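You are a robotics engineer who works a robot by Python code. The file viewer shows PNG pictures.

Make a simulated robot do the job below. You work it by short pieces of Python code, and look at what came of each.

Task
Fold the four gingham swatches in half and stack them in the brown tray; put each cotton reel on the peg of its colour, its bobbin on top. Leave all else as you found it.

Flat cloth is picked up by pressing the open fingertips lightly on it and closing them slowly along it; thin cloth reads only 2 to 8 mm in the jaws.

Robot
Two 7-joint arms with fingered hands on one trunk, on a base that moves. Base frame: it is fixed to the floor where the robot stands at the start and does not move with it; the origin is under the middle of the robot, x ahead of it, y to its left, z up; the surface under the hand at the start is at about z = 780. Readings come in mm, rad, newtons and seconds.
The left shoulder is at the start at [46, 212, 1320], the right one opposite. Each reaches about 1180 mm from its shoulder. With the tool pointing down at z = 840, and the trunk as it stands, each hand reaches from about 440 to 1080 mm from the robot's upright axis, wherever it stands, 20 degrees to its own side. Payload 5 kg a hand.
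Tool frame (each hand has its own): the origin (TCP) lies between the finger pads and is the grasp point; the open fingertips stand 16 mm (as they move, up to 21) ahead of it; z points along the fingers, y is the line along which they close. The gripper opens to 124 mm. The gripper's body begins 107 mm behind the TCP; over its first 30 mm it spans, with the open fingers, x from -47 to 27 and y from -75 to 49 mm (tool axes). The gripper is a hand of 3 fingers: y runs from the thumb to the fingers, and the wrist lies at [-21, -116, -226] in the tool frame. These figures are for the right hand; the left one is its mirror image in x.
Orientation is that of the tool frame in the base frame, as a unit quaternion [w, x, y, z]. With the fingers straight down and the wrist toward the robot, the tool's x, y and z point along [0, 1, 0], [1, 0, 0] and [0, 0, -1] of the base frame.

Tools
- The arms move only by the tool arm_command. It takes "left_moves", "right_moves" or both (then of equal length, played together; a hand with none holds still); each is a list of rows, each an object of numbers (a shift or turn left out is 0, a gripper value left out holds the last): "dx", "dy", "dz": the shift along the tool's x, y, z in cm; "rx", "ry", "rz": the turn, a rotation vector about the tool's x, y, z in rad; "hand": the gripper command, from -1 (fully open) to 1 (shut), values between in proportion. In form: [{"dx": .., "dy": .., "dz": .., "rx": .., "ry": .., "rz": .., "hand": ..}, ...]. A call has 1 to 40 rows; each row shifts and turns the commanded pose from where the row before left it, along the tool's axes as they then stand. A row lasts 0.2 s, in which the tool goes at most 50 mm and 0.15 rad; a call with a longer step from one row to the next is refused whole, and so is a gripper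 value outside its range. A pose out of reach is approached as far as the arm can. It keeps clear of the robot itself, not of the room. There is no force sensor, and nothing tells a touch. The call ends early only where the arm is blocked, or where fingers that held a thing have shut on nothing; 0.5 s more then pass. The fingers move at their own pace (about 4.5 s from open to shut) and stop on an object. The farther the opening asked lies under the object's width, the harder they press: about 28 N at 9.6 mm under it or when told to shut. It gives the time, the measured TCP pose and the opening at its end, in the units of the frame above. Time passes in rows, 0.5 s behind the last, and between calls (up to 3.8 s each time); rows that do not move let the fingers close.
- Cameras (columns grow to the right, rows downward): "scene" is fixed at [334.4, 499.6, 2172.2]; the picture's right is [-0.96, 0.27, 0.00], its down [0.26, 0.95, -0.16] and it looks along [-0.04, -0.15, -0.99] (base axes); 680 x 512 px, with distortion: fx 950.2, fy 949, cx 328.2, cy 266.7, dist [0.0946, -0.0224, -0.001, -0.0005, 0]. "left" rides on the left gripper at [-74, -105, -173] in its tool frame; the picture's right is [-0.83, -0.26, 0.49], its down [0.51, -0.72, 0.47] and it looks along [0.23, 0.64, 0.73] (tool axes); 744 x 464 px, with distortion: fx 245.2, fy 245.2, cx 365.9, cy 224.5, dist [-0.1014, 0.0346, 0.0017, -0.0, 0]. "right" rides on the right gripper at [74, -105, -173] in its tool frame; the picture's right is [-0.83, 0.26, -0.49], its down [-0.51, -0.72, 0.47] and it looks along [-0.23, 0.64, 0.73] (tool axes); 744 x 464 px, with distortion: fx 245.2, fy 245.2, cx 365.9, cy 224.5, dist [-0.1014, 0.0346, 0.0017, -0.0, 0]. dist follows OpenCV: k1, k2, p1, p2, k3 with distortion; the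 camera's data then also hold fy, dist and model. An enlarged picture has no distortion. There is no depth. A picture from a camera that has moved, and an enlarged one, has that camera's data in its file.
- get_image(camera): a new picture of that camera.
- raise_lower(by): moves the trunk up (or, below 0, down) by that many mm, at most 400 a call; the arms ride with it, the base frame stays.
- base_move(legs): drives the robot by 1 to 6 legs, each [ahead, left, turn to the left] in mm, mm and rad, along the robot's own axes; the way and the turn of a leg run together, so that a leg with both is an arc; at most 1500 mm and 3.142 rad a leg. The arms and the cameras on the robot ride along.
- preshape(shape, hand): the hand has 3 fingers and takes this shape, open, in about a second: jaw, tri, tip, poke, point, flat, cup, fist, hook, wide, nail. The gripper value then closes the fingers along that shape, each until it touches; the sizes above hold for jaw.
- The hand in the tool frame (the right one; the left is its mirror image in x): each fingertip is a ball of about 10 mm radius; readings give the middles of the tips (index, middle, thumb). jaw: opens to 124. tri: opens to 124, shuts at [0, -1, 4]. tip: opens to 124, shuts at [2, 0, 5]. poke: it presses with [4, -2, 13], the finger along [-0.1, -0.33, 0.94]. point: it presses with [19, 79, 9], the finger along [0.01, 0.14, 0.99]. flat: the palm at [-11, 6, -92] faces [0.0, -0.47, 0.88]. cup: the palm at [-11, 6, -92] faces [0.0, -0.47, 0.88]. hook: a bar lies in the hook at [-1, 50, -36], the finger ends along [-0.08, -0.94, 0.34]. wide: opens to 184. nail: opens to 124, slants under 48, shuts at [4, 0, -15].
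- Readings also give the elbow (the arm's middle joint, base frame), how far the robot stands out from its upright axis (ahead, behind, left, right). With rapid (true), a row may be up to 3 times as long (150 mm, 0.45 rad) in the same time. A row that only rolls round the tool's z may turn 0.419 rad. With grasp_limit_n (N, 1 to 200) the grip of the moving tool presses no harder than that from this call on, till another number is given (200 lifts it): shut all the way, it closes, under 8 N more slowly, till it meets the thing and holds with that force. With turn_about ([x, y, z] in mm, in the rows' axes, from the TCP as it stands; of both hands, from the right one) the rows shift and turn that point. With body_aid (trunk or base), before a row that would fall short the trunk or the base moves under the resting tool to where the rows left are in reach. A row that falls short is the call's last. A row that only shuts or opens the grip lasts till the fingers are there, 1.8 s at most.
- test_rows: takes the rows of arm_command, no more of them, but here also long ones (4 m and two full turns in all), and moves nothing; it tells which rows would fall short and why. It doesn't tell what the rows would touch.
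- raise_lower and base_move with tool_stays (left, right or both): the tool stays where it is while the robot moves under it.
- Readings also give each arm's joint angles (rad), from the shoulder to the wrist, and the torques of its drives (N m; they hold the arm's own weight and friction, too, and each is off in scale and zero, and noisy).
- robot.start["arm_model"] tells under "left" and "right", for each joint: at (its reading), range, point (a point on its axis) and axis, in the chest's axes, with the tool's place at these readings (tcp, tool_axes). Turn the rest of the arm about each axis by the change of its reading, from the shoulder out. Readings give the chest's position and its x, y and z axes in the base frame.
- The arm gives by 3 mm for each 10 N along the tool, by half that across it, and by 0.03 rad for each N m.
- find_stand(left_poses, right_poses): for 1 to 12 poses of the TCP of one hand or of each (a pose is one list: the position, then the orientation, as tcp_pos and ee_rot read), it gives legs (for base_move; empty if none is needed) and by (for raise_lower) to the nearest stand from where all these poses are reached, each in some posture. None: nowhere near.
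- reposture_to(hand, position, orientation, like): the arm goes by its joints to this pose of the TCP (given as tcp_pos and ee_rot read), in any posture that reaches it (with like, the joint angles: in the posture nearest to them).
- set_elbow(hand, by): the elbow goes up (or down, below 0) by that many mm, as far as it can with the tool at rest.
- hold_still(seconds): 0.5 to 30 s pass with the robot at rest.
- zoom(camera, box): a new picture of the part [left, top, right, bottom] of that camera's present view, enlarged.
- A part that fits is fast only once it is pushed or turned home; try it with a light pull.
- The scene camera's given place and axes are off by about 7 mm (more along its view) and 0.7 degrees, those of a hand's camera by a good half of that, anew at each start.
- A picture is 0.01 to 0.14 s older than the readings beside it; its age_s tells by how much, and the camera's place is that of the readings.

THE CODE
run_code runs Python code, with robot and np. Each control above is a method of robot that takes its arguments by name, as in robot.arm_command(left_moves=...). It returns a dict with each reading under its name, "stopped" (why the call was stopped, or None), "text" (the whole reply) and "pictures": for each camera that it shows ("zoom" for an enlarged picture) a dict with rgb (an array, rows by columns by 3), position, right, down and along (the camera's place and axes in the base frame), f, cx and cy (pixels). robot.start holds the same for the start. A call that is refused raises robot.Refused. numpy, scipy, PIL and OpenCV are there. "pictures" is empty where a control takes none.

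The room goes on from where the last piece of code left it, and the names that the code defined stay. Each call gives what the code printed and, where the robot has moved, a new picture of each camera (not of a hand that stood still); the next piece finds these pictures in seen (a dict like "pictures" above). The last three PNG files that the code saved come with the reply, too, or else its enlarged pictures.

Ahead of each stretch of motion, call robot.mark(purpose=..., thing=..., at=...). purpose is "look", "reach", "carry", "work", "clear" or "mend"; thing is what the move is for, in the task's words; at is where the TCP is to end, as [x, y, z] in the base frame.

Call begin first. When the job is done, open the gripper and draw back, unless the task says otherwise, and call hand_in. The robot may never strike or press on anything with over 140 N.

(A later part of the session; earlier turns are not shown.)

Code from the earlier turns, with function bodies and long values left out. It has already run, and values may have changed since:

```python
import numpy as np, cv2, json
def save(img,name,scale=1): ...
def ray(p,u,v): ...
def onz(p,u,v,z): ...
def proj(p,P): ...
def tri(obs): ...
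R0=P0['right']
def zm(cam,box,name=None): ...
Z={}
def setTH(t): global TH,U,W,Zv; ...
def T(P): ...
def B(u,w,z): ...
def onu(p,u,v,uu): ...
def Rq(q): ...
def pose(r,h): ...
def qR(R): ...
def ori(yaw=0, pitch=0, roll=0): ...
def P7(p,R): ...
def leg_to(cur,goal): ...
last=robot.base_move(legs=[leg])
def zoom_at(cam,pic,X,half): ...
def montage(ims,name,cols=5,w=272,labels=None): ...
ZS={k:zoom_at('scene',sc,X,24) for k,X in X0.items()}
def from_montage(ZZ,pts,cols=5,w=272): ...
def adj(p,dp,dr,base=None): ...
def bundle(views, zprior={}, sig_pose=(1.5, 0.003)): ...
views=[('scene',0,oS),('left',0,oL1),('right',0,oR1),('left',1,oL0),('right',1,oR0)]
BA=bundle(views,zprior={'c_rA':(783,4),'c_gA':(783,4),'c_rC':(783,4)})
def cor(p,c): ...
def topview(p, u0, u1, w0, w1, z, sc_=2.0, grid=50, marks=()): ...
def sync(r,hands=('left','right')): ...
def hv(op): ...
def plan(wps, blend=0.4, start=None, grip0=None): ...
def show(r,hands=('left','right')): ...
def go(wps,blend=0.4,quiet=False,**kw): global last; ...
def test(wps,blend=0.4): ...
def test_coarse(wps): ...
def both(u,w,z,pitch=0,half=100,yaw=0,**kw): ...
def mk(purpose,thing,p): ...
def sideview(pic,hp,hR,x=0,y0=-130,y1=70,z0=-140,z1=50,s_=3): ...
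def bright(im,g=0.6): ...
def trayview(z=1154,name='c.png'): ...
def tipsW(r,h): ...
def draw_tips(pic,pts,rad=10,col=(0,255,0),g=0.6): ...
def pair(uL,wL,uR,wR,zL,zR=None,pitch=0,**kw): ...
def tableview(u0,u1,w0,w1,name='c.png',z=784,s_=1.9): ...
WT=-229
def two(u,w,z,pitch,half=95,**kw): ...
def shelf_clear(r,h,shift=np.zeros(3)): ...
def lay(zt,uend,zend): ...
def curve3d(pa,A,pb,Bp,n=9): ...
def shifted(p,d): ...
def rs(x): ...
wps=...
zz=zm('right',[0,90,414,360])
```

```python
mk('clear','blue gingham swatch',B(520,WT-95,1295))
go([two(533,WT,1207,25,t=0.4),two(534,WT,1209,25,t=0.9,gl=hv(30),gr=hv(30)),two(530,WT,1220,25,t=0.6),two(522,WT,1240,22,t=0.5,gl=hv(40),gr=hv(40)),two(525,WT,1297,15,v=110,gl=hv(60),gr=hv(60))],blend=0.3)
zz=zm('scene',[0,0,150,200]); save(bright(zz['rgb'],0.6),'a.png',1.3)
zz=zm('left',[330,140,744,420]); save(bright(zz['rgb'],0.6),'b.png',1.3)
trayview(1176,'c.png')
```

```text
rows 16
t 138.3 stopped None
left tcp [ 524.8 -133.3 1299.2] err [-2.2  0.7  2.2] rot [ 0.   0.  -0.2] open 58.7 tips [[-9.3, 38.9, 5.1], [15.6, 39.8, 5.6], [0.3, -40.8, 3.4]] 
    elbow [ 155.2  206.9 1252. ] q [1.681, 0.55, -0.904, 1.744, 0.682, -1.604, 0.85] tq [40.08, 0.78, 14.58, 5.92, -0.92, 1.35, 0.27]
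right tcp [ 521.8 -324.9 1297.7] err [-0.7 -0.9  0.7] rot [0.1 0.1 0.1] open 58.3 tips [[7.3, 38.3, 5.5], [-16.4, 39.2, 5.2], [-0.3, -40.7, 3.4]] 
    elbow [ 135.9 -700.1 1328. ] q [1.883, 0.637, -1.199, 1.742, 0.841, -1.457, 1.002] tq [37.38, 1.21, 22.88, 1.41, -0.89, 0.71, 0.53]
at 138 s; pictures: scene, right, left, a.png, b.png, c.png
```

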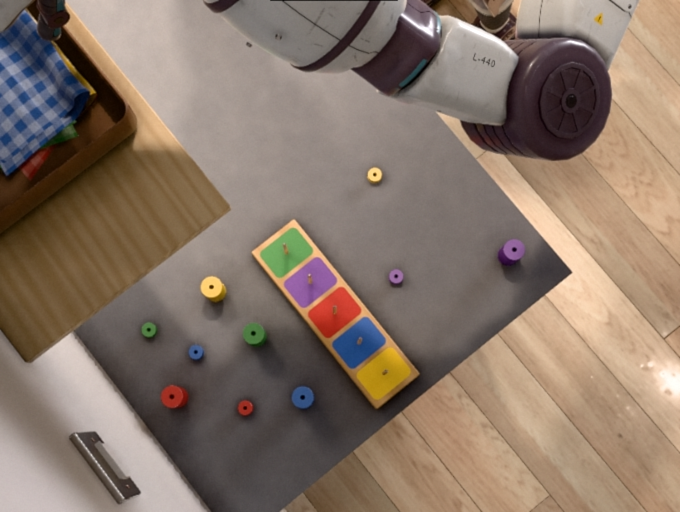

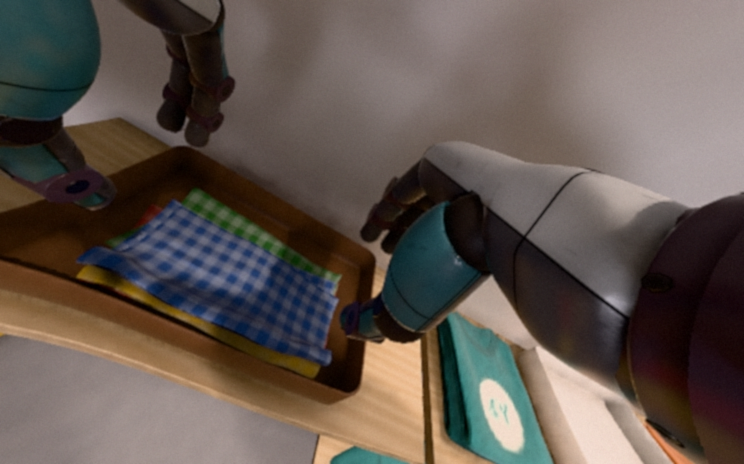

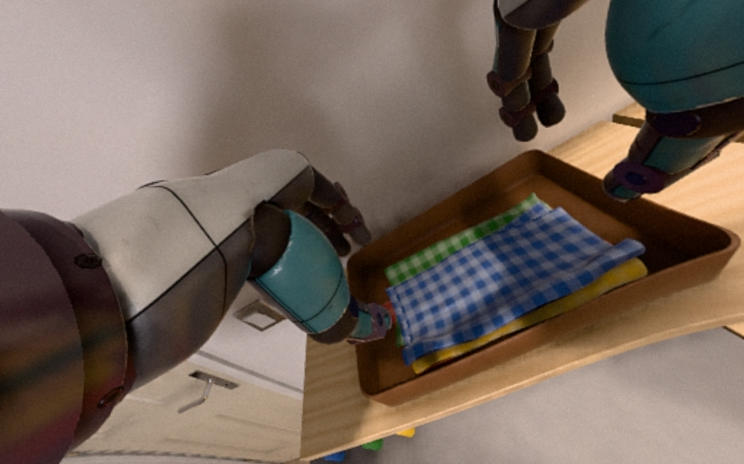

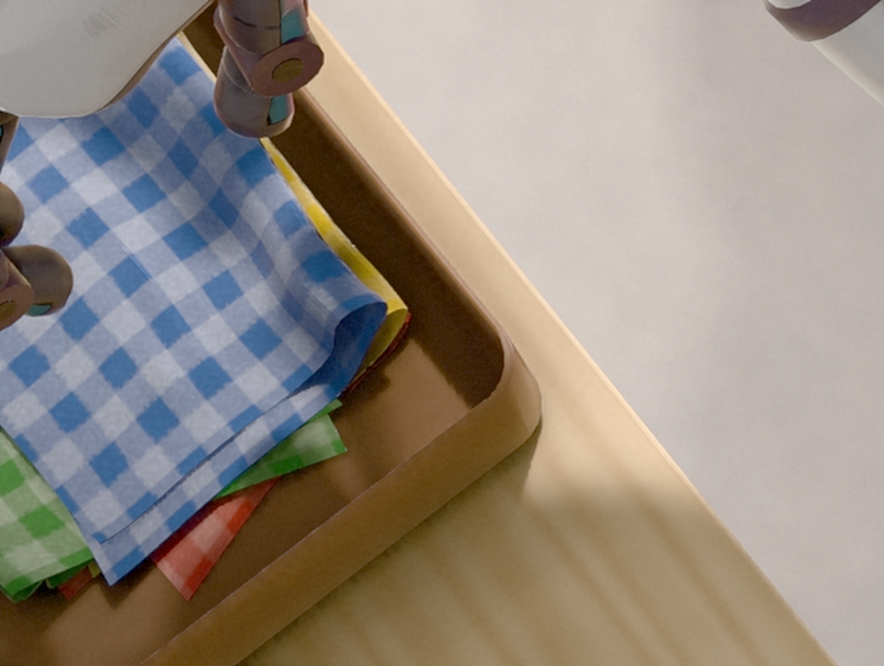

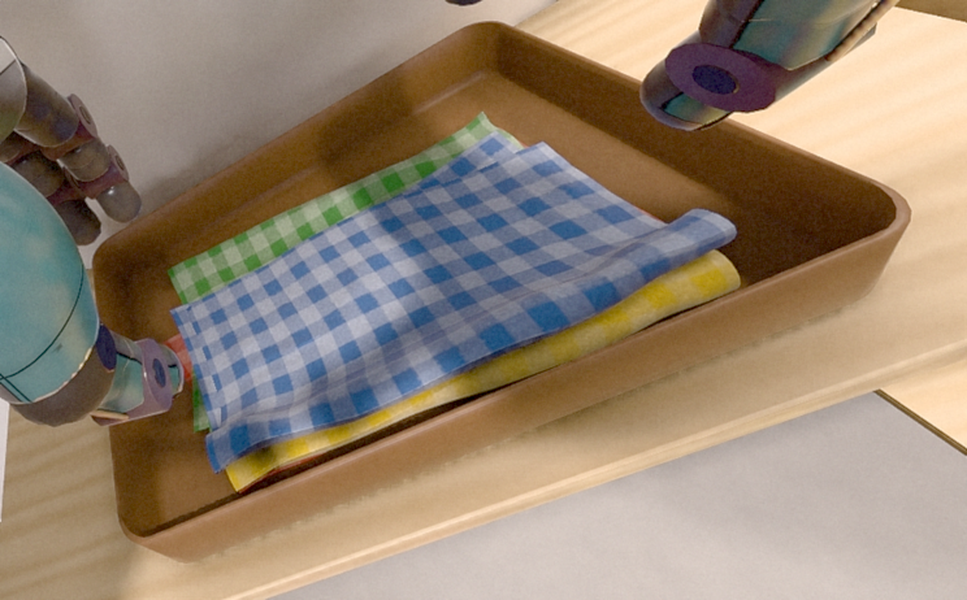

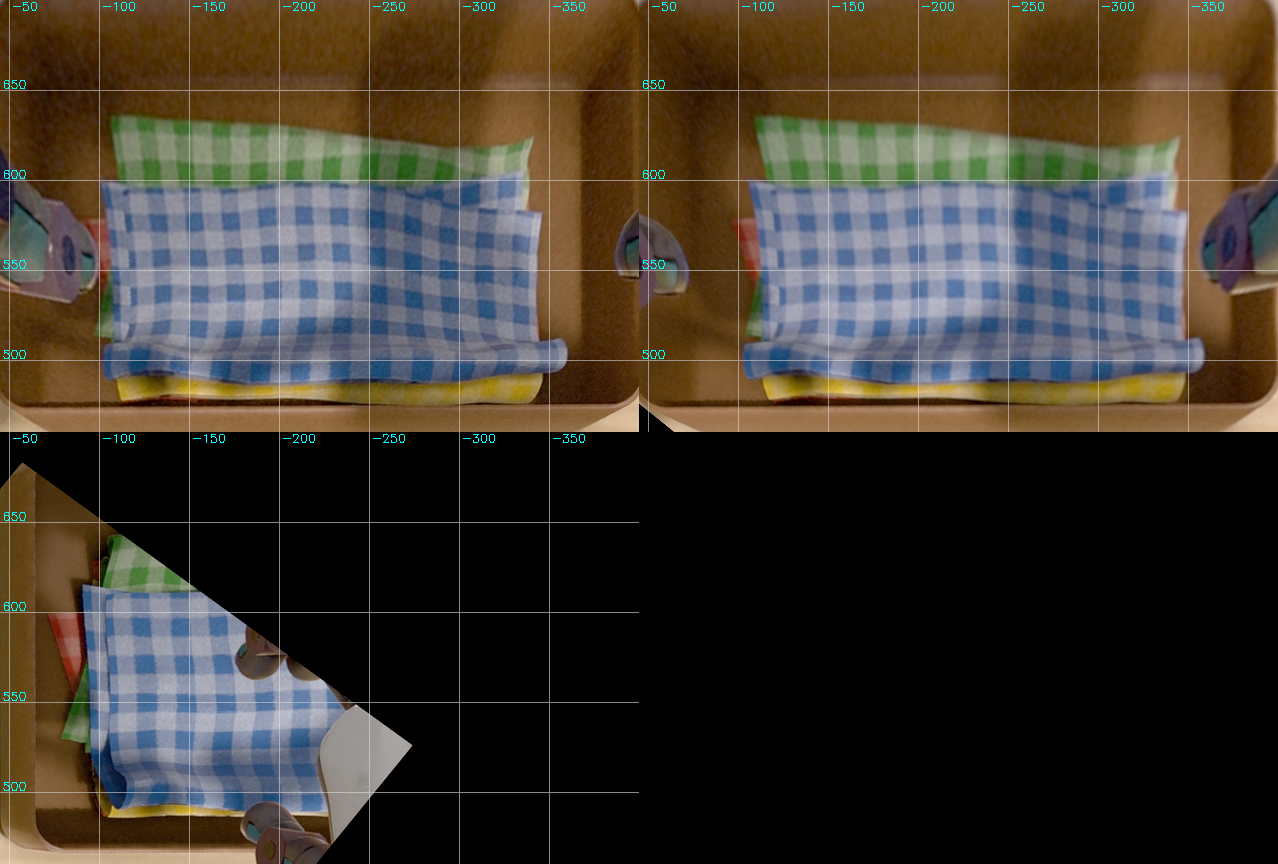

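```python
XB={k:T(v) for k,v in BA['X'].items()}
def L_(u,w,z,yaw=0,pitch=0,**kw): return dict(left=(B(u,w,z),ori(yaw,pitch)),**kw)
def R_(u,w,z,yaw=0,pitch=0,**kw): return dict(right=(B(u,w,z),ori(yaw,pitch)),**kw)
seq=[L_(345,-60,1262,0,15),L_(400,160,950),L_(520,163,811),L_(410,96,905),L_(158,304,811),L_(410,153,905),L_(662,160,811),L_(410,209,905),L_(522,276,811),L_(410,322,823),L_(634,58,796)]
test_coarse(seq)
def campose(h,p,R):
    sx=1 if h=='right' else -1
    r_=np.array([-0.83,0.26*sx,-0.49*sx]); d_=np.array([-0.51*sx,-0.72,0.47]); a_=np.array([-0.23*sx,0.64,0.73])
    return dict(position=p+R@np.array([74*sx,-105,-173]),right=R@r_,down=R@d_,along=R@a_,f=245.2,fy=245.2,cx=365.9,cy=224.5,dist=R0['dist'])
for (u,w,z,yaw,pt) in [(430,-110,830,50,0),(430,-110,830,70,0),(440,-110,830,60,15),(450,-110,840,70,20),(450,-120,840,60,30)]:
    c=campose('right',B(u,w,z),ori(yaw,pt)); wr=T(B(u,w,z)+ori(yaw,pt)@np.array([-21,-116,-226]))
    print((u,w,z,yaw,pt),'cam',T(c['position']),'wrist',wr); print(proj(c,[B(410,100,869),B(410,100,930),B(411,326,869),B(411,326,930),B(662,164,810),B(525,78,810),B(307,229,790)]).round(0).tolist())
```

```text
every row is in reach
left fingertips at the last pose, as now bent (base frame): [[595.0, 317.0, 793.0], [586.0, 341.0, 793.0], [518.0, 293.0, 794.0]]
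(430, -110, 830, 50, 0) cam [ 305.8 -142.9 1003. ] wrist [ 371.5 -212.4 1056. ]
[[305.0, 72.0], [327.0, 9.0], [268.0, -27.0], [276.0, -95.0], [413.0, 117.0], [371.0, 141.0], [184.0, 44.0]]
(430, -110, 830, 70, 0) cam [ 324.6 -183.4 1003. ] wrist [ 410.1 -226.2 1056. ]
[[364.0, 92.0], [392.0, 43.0], [360.0, 24.0], [378.0, -16.0], [460.0, 160.0], [412.0, 168.0], [279.0, 62.0]]
(440, -110, 830, 60, 15) cam [ 302.8 -199.6  969.9] wrist [ 372.9 -268.2 1018.3]
[[315.0, 108.0], [339.0, 60.0], [294.0, 54.0], [308.0, 19.0], [405.0, 170.0], [367.0, 179.0], [217.0, 89.0]]
(450, -110, 840, 70, 20) cam [ 326.5 -233.   966.7] wrist [ 406.  -292.2 1012.7]
[[324.0, 131.0], [347.0, 91.0], [316.0, 92.0], [330.0, 64.0], [412.0, 200.0], [371.0, 202.0], [244.0, 115.0]]
(450, -120, 840, 60, 30) cam [ 297.2 -236.7  937.3] wrist [ 361.5 -315.4  977.7]
[[290.0, 137.0], [312.0, 96.0], [268.0, 101.0], [281.0, 73.0], [372.0, 203.0], [339.0, 205.0], [193.0, 125.0]]
at 138 s; pictures: scene
```

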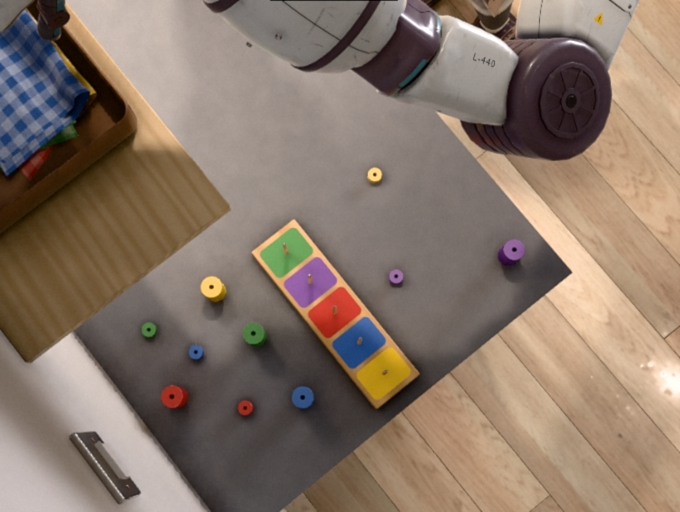

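```python
for (u,w,z,yaw,pt) in [(585,-115,845,70,30),(590,-115,845,75,30),(590,-115,845,80,30)]:
    c=campose('right',B(u,w,z),ori(yaw,pt)); wr=T(B(u,w,z)+ori(yaw,pt)@np.array([-21,-116,-226]))
    print((u,w,z,yaw,pt),'cam',T(c['position']),'wrist',wr); print(proj(c,[B(410,100,869),B(410,100,930),B(411,326,869),B(411,326,930),B(662,164,810),B(525,78,810),B(520,166,810),B(307,229,790),B(158,308,810)]).round(0).tolist())
gz=811
wps=[{**L_(350,-70,1262,0,15,gl=hv(52)),**R_(345,-325,1262,0,15,gr=hv(24))},
     {**L_(370,120,1060,0,5),**R_(335,-290,1030,25,25)},
     {**L_(470,163,925),**R_(450,-200,885,55,30)},
     {**L_(519.5,163,865,v=150),**R_(590,-115,848,75,30)}]
test(wps,0.5)
```

```text
(585, -115, 845, 70, 30) cam [ 454.8 -256.4  942.3] wrist [ 531.7 -322.8  982.7]
[[214.0, 99.0], [234.0, 50.0], [239.0, 86.0], [252.0, 57.0], [345.0, 197.0], [281.0, 186.0], [277.0, 163.0], [142.0, 98.0], [10.0, -4.0]]
(590, -115, 845, 75, 30) cam [ 472.6 -267.2  942.3] wrist [ 555.  -326.6  982.7]
[[228.0, 104.0], [248.0, 59.0], [256.0, 95.0], [269.0, 68.0], [354.0, 203.0], [288.0, 188.0], [288.0, 168.0], [168.0, 106.0], [82.0, 31.0]]
(590, -115, 845, 80, 30) cam [ 486.3 -276.9  942.3] wrist [ 573.6 -328.9  982.7]
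[[245.0, 111.0], [265.0, 69.0], [274.0, 105.0], [287.0, 80.0], [365.0, 210.0], [299.0, 192.0], [300.0, 173.0], [192.0, 114.0], [131.0, 54.0]]
rows 24
every row is in reach
left fingertips at the last pose, as now bent (base frame): [[448.0, 367.0, 862.0], [439.0, 390.0, 862.0], [371.0, 343.0, 862.0]]
right fingertips at the last pose, as now bent (base frame): [[572.0, 169.0, 864.0], [596.0, 172.0, 864.0], [592.0, 101.0, 825.0]]
at 138 s; pictures: scene
```

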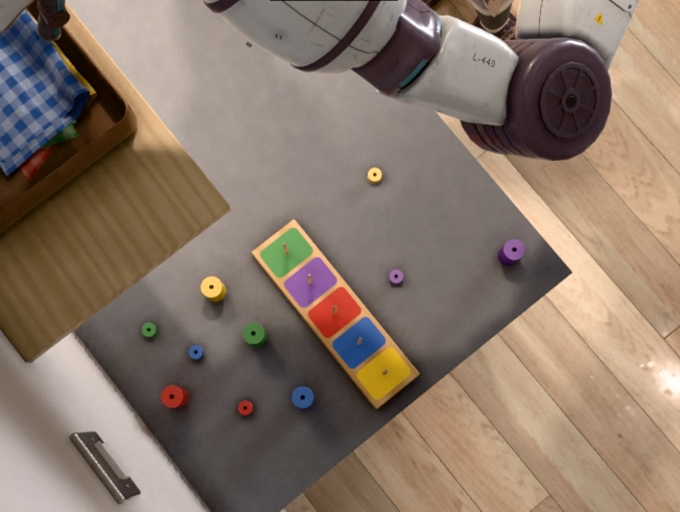

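```python
wps=[{**L_(350,-70,1262,0,15,gl=hv(52)),**R_(345,-325,1262,0,15,gr=hv(24))},
     {**L_(370,120,1060,0,5),**R_(330,-290,1030,25,25)},
     {**L_(475,163,925),**R_(420,-180,885,55,30)},
     {**L_(520.5,163,862,v=150),**R_(490,-115,845,68,30)}]
mk('reach','green cotton reel',B(520,163,811))
go(wps,blend=0.5)
print(shelf_clear(last,'right'))
```

```text
rows 22
t 143.3 stopped None
left tcp [520.1 163.4 863.5] err [-0.4  0.4  1.5] rot [-0.1 -0.1  0.2] open 52.4 tips [[-9.1, 35.8, 4.9], [15.7, 36.4, 4.4], [0.2, -36.6, 2.9]] 
    elbow [ -11.8  335.7 1113.9] q [1.136, 0.89, -0.904, 1.456, 0.817, -0.967, 0.524] tq [32.98, 17.91, 16.41, 9.44, -0.26, 1.33, 0.24]
right tcp [ 489.1 -115.2  846. ] err [-0.9 -0.2  1. ] rot [ 0.3  0.  -0.2] open 23.9 tips [[7.7, 22.7, 5.2], [-16.4, 22.1, 4.0], [0.0, -23.3, 2.4]] 
    elbow [ 172.9 -599.4 1214. ] q [1.693, 0.398, -2.012, 1.272, 0.469, 0.279, 0.942] tq [40.77, 1.44, 21.95, 0.9, 0.61, 0.55, 0.41]
[140.6 124.5 116.5 118.5 129.8 148.5 172.1 197.6 224.3 252.8 282.7]
at 143 s; pictures: scene, right, left
```

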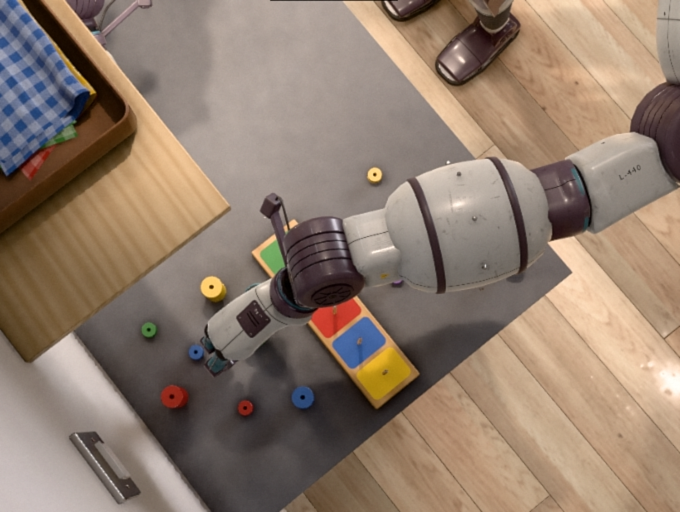

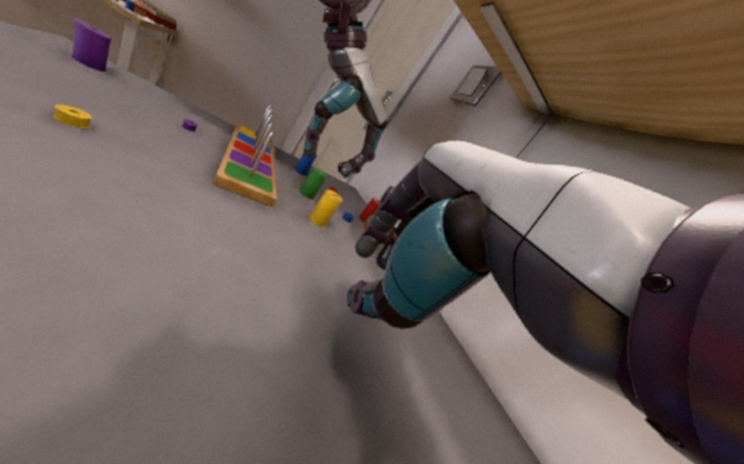

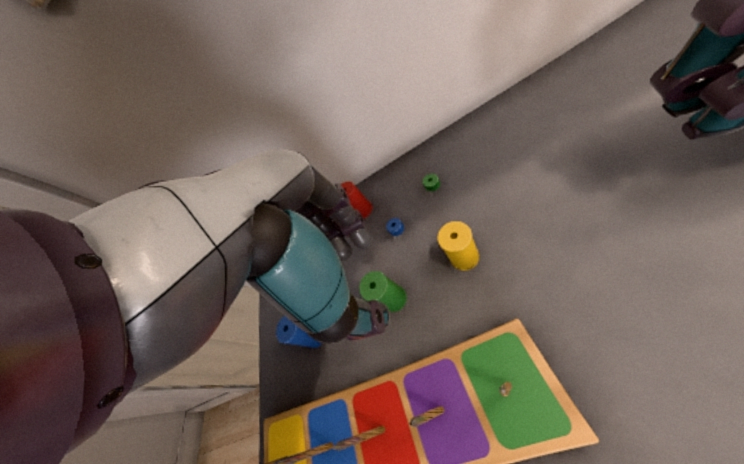

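```python
P7_=dict(seen); RP=P7_['right']; LP=P7_['left']
keysL=['reel_y','reel_g','reel_b','bob_g','bob_b','peg_g','peg_p','peg_r','peg_b','peg_y']
def zoom_pts(cam,pic,keys,half=14):
    out={}
    for k in keys:
        u,v=proj(cor(pic,cam),BA['X'][k])[0]
        if 5<u<739 and 3<v<461: out[k]=zoom_at(cam,cor(pic,cam),BA['X'][k],half)
    return out
ZL2=zoom_pts('left',LP,keysL); ZR2=zoom_pts('right',RP,['reel_y','reel_g','reel_p','bob_y','bob_p','bob_b','peg_g','peg_p','peg_r','peg_b','peg_y'])
def mont_marks(ZZ,cam,name,w=272,cols=5):
    ims=[]
    for k,z in ZZ.items():
        im=np.ascontiguousarray(bright(z['rgb'],0.75)); u,v=proj(cor(z,cam),BA['X'][k])[0]
        cv2.circle(im,(int(u),int(v)),4,(0,255,255),-1); ims.append(im)
    montage(ims,name,cols=cols,w=w,labels=list(ZZ))
mont_marks(ZL2,'left','a.png',w=372,cols=4); mont_marks(ZR2,'right','b.png',w=372,cols=4)
Z['rh']=zm('right',[270,20,420,230],'c.png')
print(ZR2['peg_g']['f'])
```

```text
2135.0
at 143 s; pictures: a.png, b.png, c.png
```

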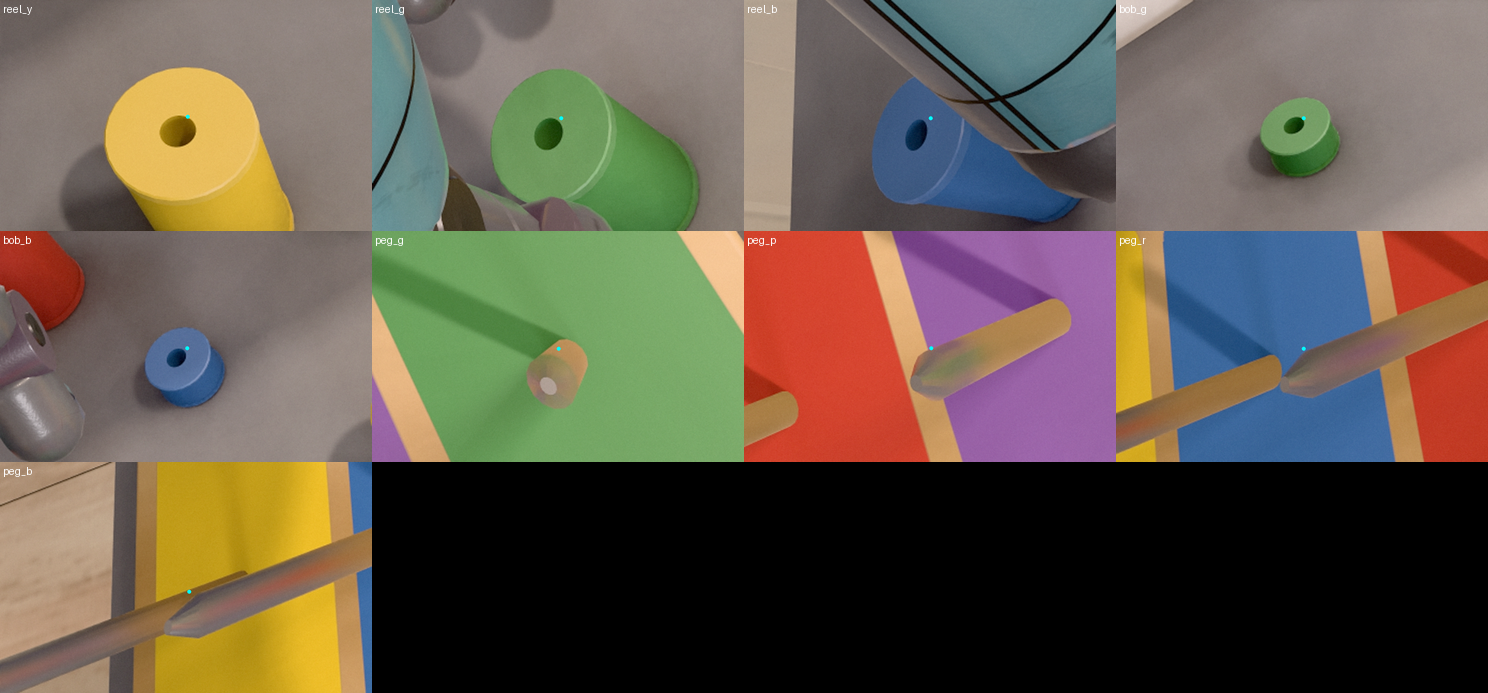

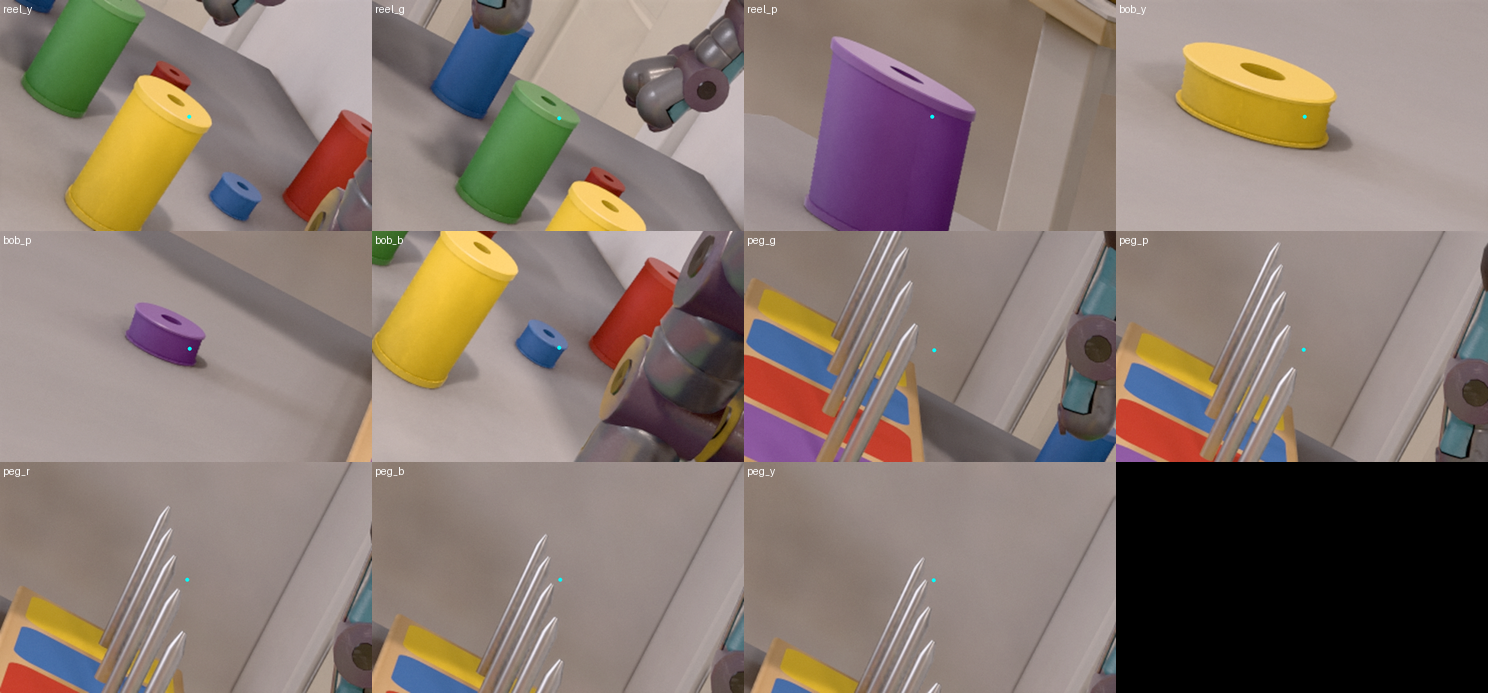

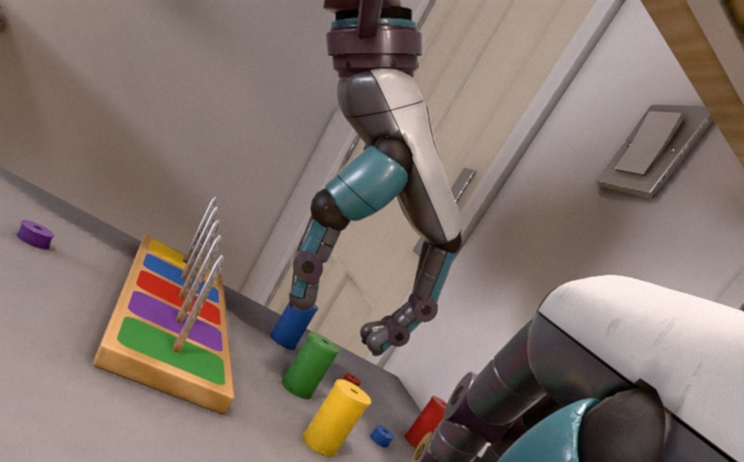

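```python
oL2=from_montage(ZL2,dict(reel_y=(178,131),reel_g=(548.7,133.7),reel_b=(916.5,135),bob_g=(1294,125.3),bob_b=(176.5,357.7),peg_g=(548,385.7),peg_p=(915.3,384),peg_r=(1284,383.7),peg_b=(167.5,628.5)),cols=4,w=372)
oR2=from_montage(ZR2,dict(reel_y=(176,100),reel_g=(548,100.3),reel_p=(907,74.5),bob_y=(1262.5,71),bob_p=(171.3,319.5),bob_b=(549,330),peg_g=(916,324.5),peg_p=(1288.7,325.5),peg_r=(174.3,556),peg_b=(548.3,557),peg_y=(922.5,558.3)),cols=4,w=372)
views2=views+[('left',0,oL2),('right',0,oR2)]
BA_old=BA
BA=bundle(views2,zprior={'c_rA':(783,4),'c_gA':(783,4),'c_rC':(783,4)},sig_pose=(3,0.007))
print(BA['cost'],BA['n'])
for c,(a,b) in BA['C'].items(): print(c,a,np.degrees(b).round(2).tolist())
for v in BA['V']: print(v[:3],np.degrees(v[3:]).round(2).tolist())
for k,X in BA['X'].items(): print(k,T(X),T(X-BA_old['X'][k]))
XB={k:T(v) for k,v in BA['X'].items()}
RV=(BA['C']['right'][0]+BA['V'][-1][:3],BA['C']['right'][1]+BA['V'][-1][3:])
LV=(BA['C']['left'][0]+BA['V'][-2][:3],BA['C']['left'][1]+BA['V'][-2][3:])
def rfix(p): return adj(p,*RV)
for nm,o,V in (('L',oL2,LV),('R',oR2,RV)):
    print(nm,{k:(proj(adj(p,*V),BA['X'][k])[0]-[u,v]).round(1).tolist() for k,(p,u,v) in o.items()})
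save(bright(sideview(rfix(Z['rh']),*pose(last,'left'),x=-9,y0=-130,y1=110,z0=-200,z1=90,s_=3),0.7),'a.png')
```

```text
15.52637194037382 334
scene [-1.2 -0.5  3.3] [-0.3, 0.01, -0.29]
left [ 0.2  1.5 -2.4] [-0.16, 0.1, 0.05]
right [1.  0.7 2.3] [-0.1, 0.19, 0.02]
[-0. -0.  0.] [-0.0, 0.0, -0.0]
[-1.4  1.9 -2.8] [-0.19, 0.05, 0.01]
[-0.6  0.4 -0.5] [0.01, 0.18, 0.2]
[-0.   1.  -0.8] [-0.09, 0.07, 0.0]
[ 0.2 -0.5  1.6] [0.02, 0.1, 0.15]
[ 1.7 -0.7  0.2] [-0.11, 0.13, 0.1]
[1.9 1.1 2.2] [-0.29, 0.19, -0.31]
bob_b [599.  130.6 792.8] [-3.2 -0.   0.9]
bob_g [631.5  62.5 792.6] [-3.1  0.   0.7]
bob_p [304.1 228.4 792.7] [-2.9 -0.2  0.8]
bob_r [593.3 238.1 792.6] [-3.2 -0.2  0.7]
bob_y [230.7  90.5 792.7] [-3.  -0.1  0.8]
c_gA [416.3  37.1 783.8] [-2.9 -0.1  0.3]
c_gD [ 408.9 -210.8  786.3] [-2.9  0.1 -0.1]
c_rA [118.6  39.8 784.3] [-2.7 -0.1  0.7]
c_rB [389.9  30.8 785.8] [-3.  -0.1  0.4]
c_rC [ 385.1 -222.3  783.2] [-2.8 -0.1 -0.1]
c_yA [ 389.7 -247.2  791.5] [-3.  -1.2 -2.7]
peg_b [408.2 269.1 869.3] [-2.9 -0.3  0.2]
peg_g [406.9 100.2 869.3] [-2.8 -0.2  0.1]
peg_p [407.3 156.5 869.3] [-2.7 -0.2  0.2]
peg_r [407.9 212.8 869.2] [-2.7 -0.2  0.2]
peg_y [408.9 325.3 869.3] [-2.8 -0.3  0.1]
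reel_b [519.8 279.7 833.2] [-3.  -0.3  0.1]
reel_g [517.6 166.5 833.1] [-2.8 -0.1  0.2]
reel_p [155.4 307.4 833.7] [-2.8 -0.3  1. ]
reel_r [659.6 164.1 833.3] [-3.  -0.1  0.2]
reel_y [522.9  77.5 833. ] [-2.7 -0.2 -0.1]
L {'reel_y': [-0.3, -0.5], 'reel_g': [0.2, 0.2], 'reel_b': [-0.2, 0.1], 'bob_g': [0.5, 0.9], 'bob_b': [-0.2, 0.3], 'peg_g': [-0.0, 0.4], 'peg_p': [0.0, 0.4], 'peg_r': [0.2, 0.6], 'peg_b': [0.1, -0.6]}
R {'reel_y': [-0.9, -1.4], 'reel_g': [-0.2, -0.6], 'reel_p': [-2.6, -0.5], 'bob_y': [1.9, 2.1], 'bob_p': [-0.7, 0.4], 'bob_b': [-0.9, 2.6], 'peg_g': [1.2, -1.1], 'peg_p': [0.2, -0.8], 'peg_r': [0.3, -0.3], 'peg_b': [-0.2, -0.6], 'peg_y': [0.8, -0.2]}
at 143 s; pictures: a.png
```

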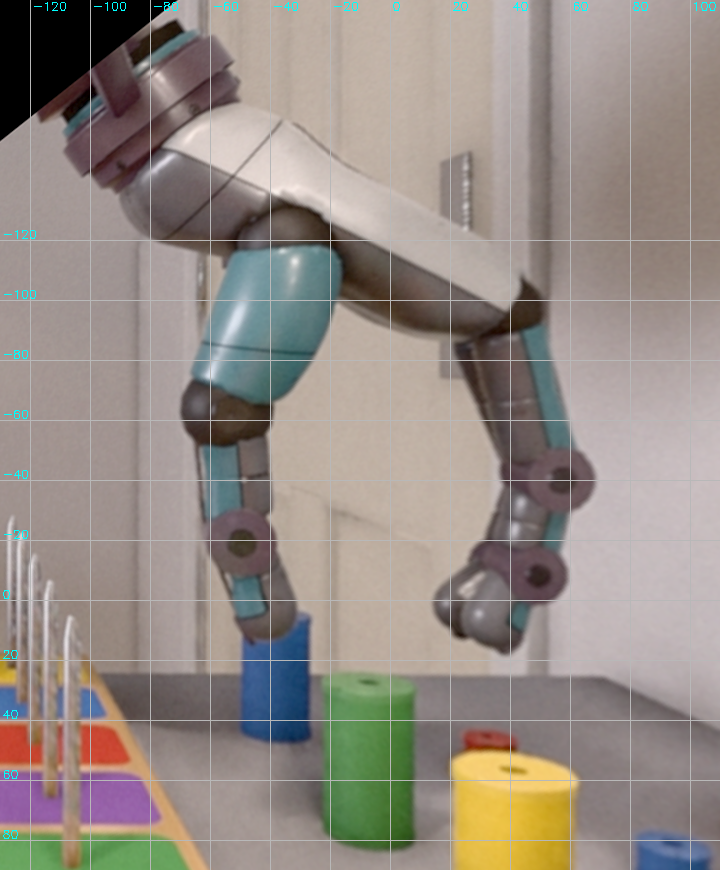

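```python
al=tipsW(last,'left')
a=adj(zm('left',[320,205,420,340]),*LV); b=rfix(zm('right',[295,115,385,205]))
save(draw_tips(a,al,rad=9.3,g=0.7),'a.png',1.5); save(draw_tips(b,al,rad=9.3,g=0.7),'b.png',1.5)
print(T(al))
```

```text
[[555.9 154.4 858.7]
 [556.5 179.2 859.1]
 [483.5 163.5 860.6]]
at 143 s; pictures: a.png, b.png
```

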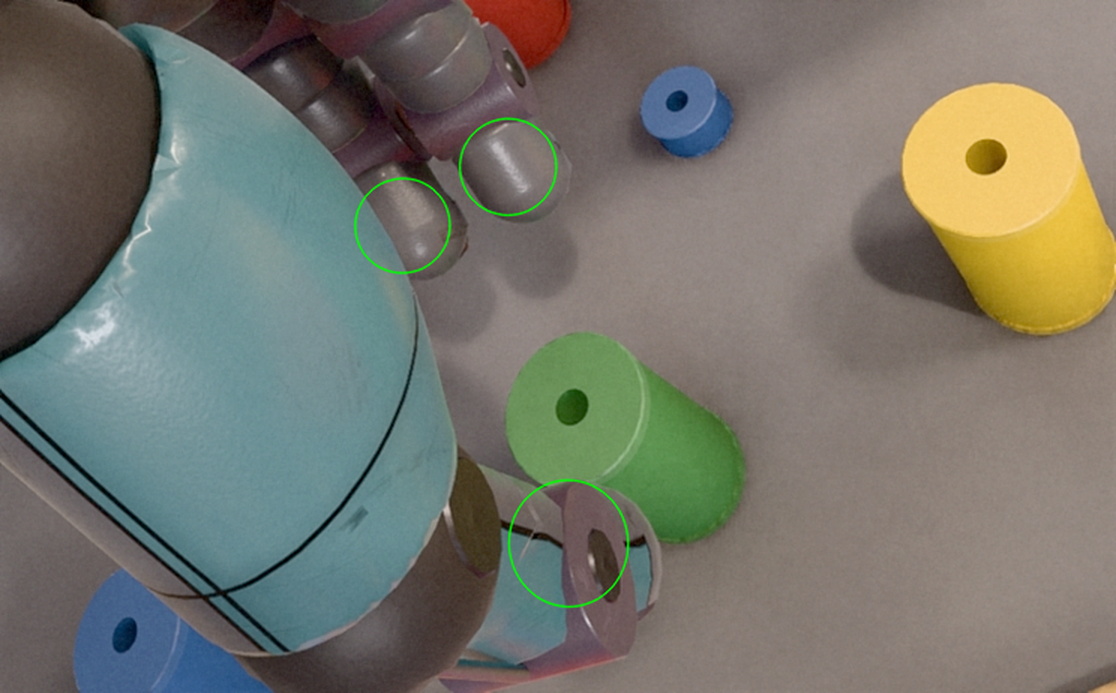

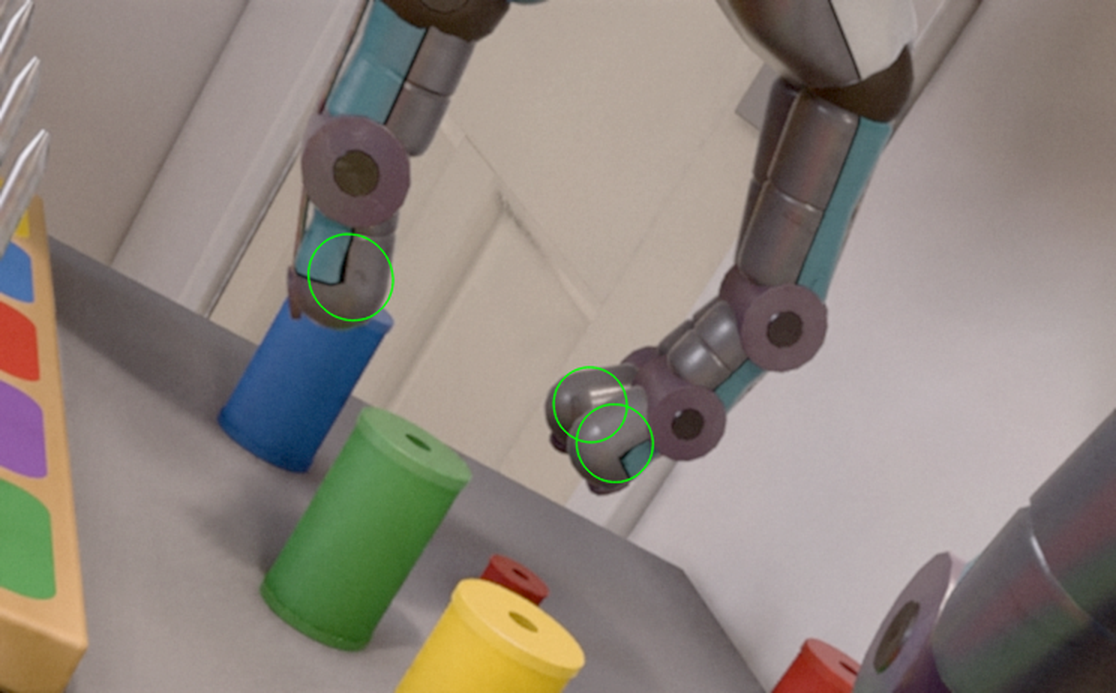

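```python
OFF=np.array([-1.9,-2.9,0.5])   # true TCP minus commanded TCP (table axes), left hand
def LT(u,w,z,yaw=0,pitch=0,**kw): return L_(*(np.array([u,w,z])-OFF),yaw,pitch,**kw)
ru,rw=XB['reel_g'][:2]
go([LT(ru-1,rw-3.5,845,v=90),LT(ru-1,rw-3.5,813,v=70)],blend=0.2)
go([dict(gl=1.0,t=0.2)],blend=0.02,grasp_limit_n=8)
save(bright(zm('right',[270,130,370,230])['rgb'],0.75),'a.png',1.3); save(bright(zm('left',[320,205,420,340])['rgb'],0.75),'b.png',1.3)
```

```text
rows 5
t 144.7 stopped None
left tcp [518.4 166.5 814.2] err [-0.2  0.5  1.7] rot [-0.1 -0.1  0.2] open 52.4 tips [[-9.1, 35.8, 4.9], [15.7, 36.4, 4.4], [0.2, -36.6, 2.9]] 
    elbow [ -15.2  326.1 1094.8] q [1.089, 0.86, -0.909, 1.396, 0.787, -0.895, 0.515] tq [32.82, 18.28, 14.88, 9.13, -0.2, 1.23, 0.26]
rows 1
t 146.9 stopped None
left tcp [518.3 166.4 814.3] err [-0.2  0.5  1.8] rot [-0.1 -0.1  0.2] open 21.7 tips [[-9.0, 18.9, 5.1], [16.2, 18.0, 5.1], [-0.1, -24.5, 2.6]] 
    elbow [ -15.2  326.1 1094.8] q [1.089, 0.862, -0.909, 1.398, 0.787, -0.895, 0.515] tq [33.23, 17.59, 14.9, 9.52, -0.17, 1.14, 0.1]
at 147 s; pictures: scene, left, a.png, b.png
```

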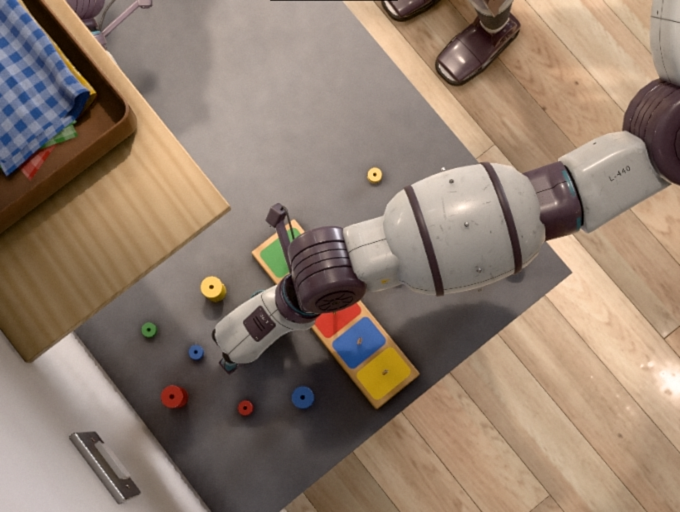

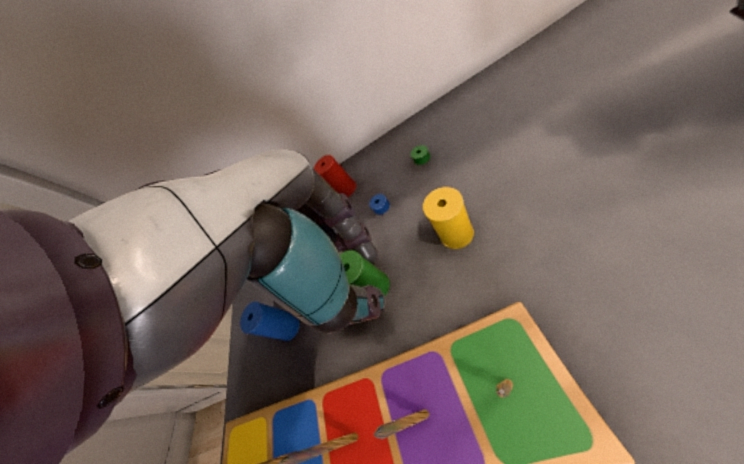

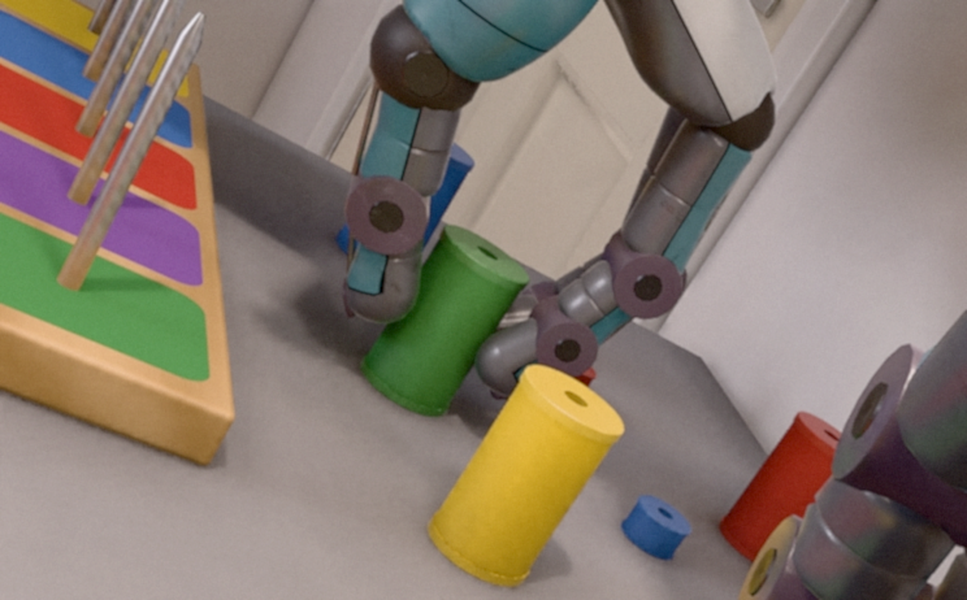

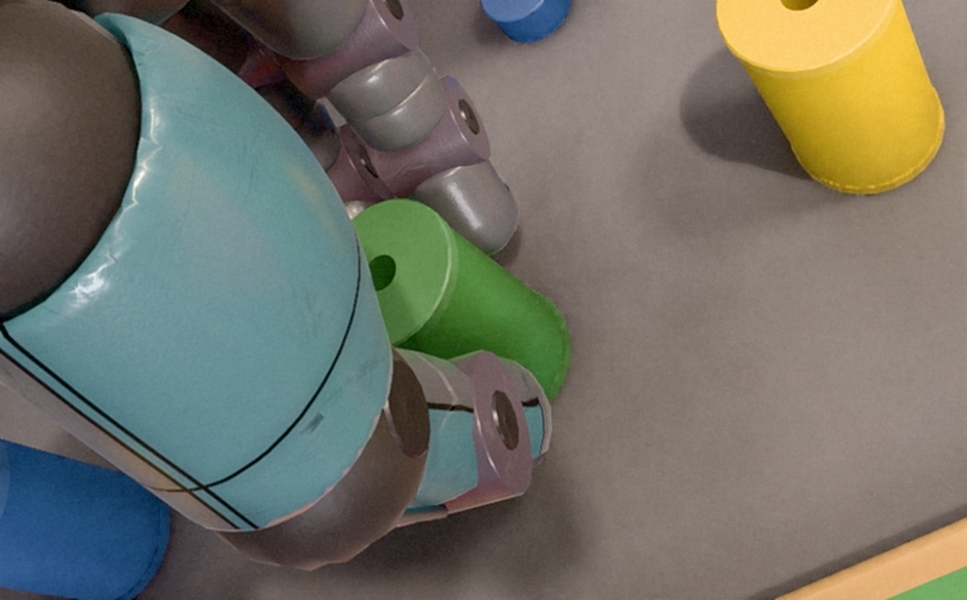

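```python
# diameters from the overhead enlargements
def fit_top(k):
    z=cor(ZS[k],'scene'); u,w,zz=XB[k]; s_=10
    im=topview(z,u-22,u+22,w-22,w+22,zz,s_,grid=0).astype(float)
    c=np.array([22*s_,22*s_]); rr=np.arange(80,190,0.5); out=[]
    for a in np.radians(np.arange(0,360,10)):
        xs=(c[0]+rr*np.cos(a)).astype(np.float32); ys=(c[1]+rr*np.sin(a)).astype(np.float32)
        pr=cv2.remap(im.astype(np.float32),xs[None],ys[None],cv2.INTER_LINEAR)[0]
        g=np.linalg.norm(np.gradient(cv2.GaussianBlur(pr[None],(0,0),2)[0],axis=0),axis=1)
        m=(rr>(135 if k[0]=='r' else 90))&(rr<(165 if k[0]=='r' else 115)); out.append(rr[m][g[m].argmax()]/s_)
    return np.median(out)
RAD={k:fit_top(k) for k in XB if k[:3] in('ree','bob')}; print({k:round(float(v),2) for k,v in RAD.items()})
def lfix(p): return adj(p,*LV)
def sideplane(cam,fix,u,w,z0,z1,half=26,s_=8,rad=None,zc=()):
    pic=robot.get_image(camera=cam)['pictures'][cam]; pf=fix(pic)
    c=B(u,w,0); d=c-pf['position']; d[2]=0; d/=np.linalg.norm(d); e=np.array([d[1],-d[0],0])   # e: to the right as seen
    cs=proj(pf,[c+e*a+Zv*z for a in(-half,half) for z in (z0,z1)]); lo=cs.min(0)-2; hi=cs.max(0)+2
    zp=fix(zm(cam,[max(0,lo[0]),max(0,lo[1]),min(744,hi[0]),min(464,hi[1])]))
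    aa=np.arange(-half,half,1/s_); zs=np.arange(z1,z0,-1/s_); A_,Z_=np.meshgrid(aa,zs)
    px=proj(zp,(c+A_[...,None]*e+Z_[...,None]*Zv).reshape(-1,3)).reshape(len(zs),len(aa),2).astype(np.float32)
    raw=cv2.remap(np.ascontiguousarray(zp['rgb']),px[...,0],px[...,1],cv2.INTER_CUBIC)
    im=np.ascontiguousarray(bright(raw,0.7)); H=im.shape[0]
    def dash(a,col):
        X=int(round((a+half)*s_))
        for y in range(0,H,16): cv2.line(im,(X,y),(X,y+5),col,1)
    dash(0,(0,255,255))
    if rad: dash(-rad,(255,0,255)); dash(rad,(255,0,255))
    for a in range(-half+1,half):
        X=int(round((a+half)*s_)); cv2.line(im,(X,0),(X,10 if a%5==0 else 4),(255,255,255),1); cv2.line(im,(X,H-1),(X,H-(10 if a%5==0 else 4)),(255,255,255),1)
    for z in range(int(np.ceil(z0/10)*10),int(z1),10):
        Y=int(round((z1-z)*s_)); cv2.line(im,(0,Y),(12,Y),(255,255,255),1); cv2.putText(im,str(z),(14,Y+4),0,0.4,(0,255,255),1)
    return dict(im=im,raw=raw,e=T(e)[:2],d=T(d)[:2],half=half,s=s_,z1=z1,pic=zp,cam=T(pf['position']))
a=sideplane('left',lfix,ru,rw,750,860,rad=RAD['reel_g']); b=sideplane('right',rfix,ru,rw,750,860,rad=RAD['reel_g'])
save(np.hstack([a['im'],b['im']]),'a.png'); print(a['e'],b['e'])
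```

```text
{'bob_b': 10.3, 'bob_g': 10.35, 'bob_p': 10.35, 'bob_r': 10.3, 'bob_y': 10.25, 'reel_b': 15.05, 'reel_g': 14.95, 'reel_p': 14.88, 'reel_r': 15.05, 'reel_y': 15.0}
[ 0.6 -0.8] [ 0.9 -0.4]
at 147 s; pictures: a.png
```

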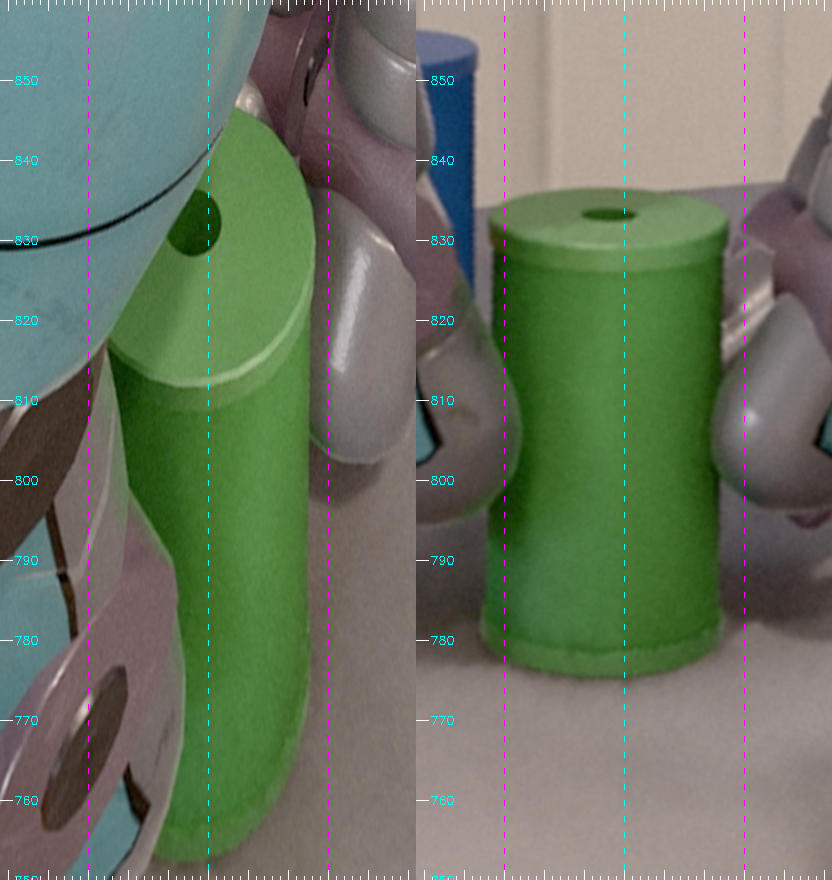

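```python
HB=np.array([-3.3,1.8,-30.5])  # held thing's bottom centre minus commanded TCP
def over(k,zb,**kw):
    u,w,_=XB[k]; return L_(*(np.array([u,w,zb])-HB),**kw)
mk('carry','green cotton reel',B(410,98,823))
go([L_(517,165,862,v=120),L_(470,140,917,v=170),over('peg_g',882,v=130),over('peg_g',874.5,v=50)],blend=0.35)
def look_peg(k,rad,z0=770,z1=935,s_=6,half=26,name='a.png'):
    u,w,_=XB[k]
    a=sideplane('left',lfix,u,w,z0,z1,half,s_,rad); b=sideplane('right',rfix,u,w,z0,z1,half,s_,rad)
    save(np.hstack([a['im'],b['im']]),name); print('e',a['e'].round(2).tolist(),b['e'].round(2).tolist()); return a,b
va,vb=look_peg('peg_g',15,z0=785,z1=930,s_=8)
```

```text
rows 10
t 149.4 stopped None
left tcp [409.8  98.5 906.7] err [-0.5  0.1  1.7] rot [-0.1 -0.1  0.2] open 21.5 tips [[-9.0, 18.9, 5.1], [14.7, 18.0, 4.2], [-0.1, -24.5, 2.6]] 
    elbow [ -66.8  377.5 1132.1] q [1.042, 1.03, -0.89, 1.871, 0.717, -1.117, 0.798] tq [28.1, 18.45, 16.53, 9.21, -0.37, 1.0, 0.13]
e [0.59, -0.81] [0.99, -0.13]
at 149 s; pictures: scene, left, a.png
```

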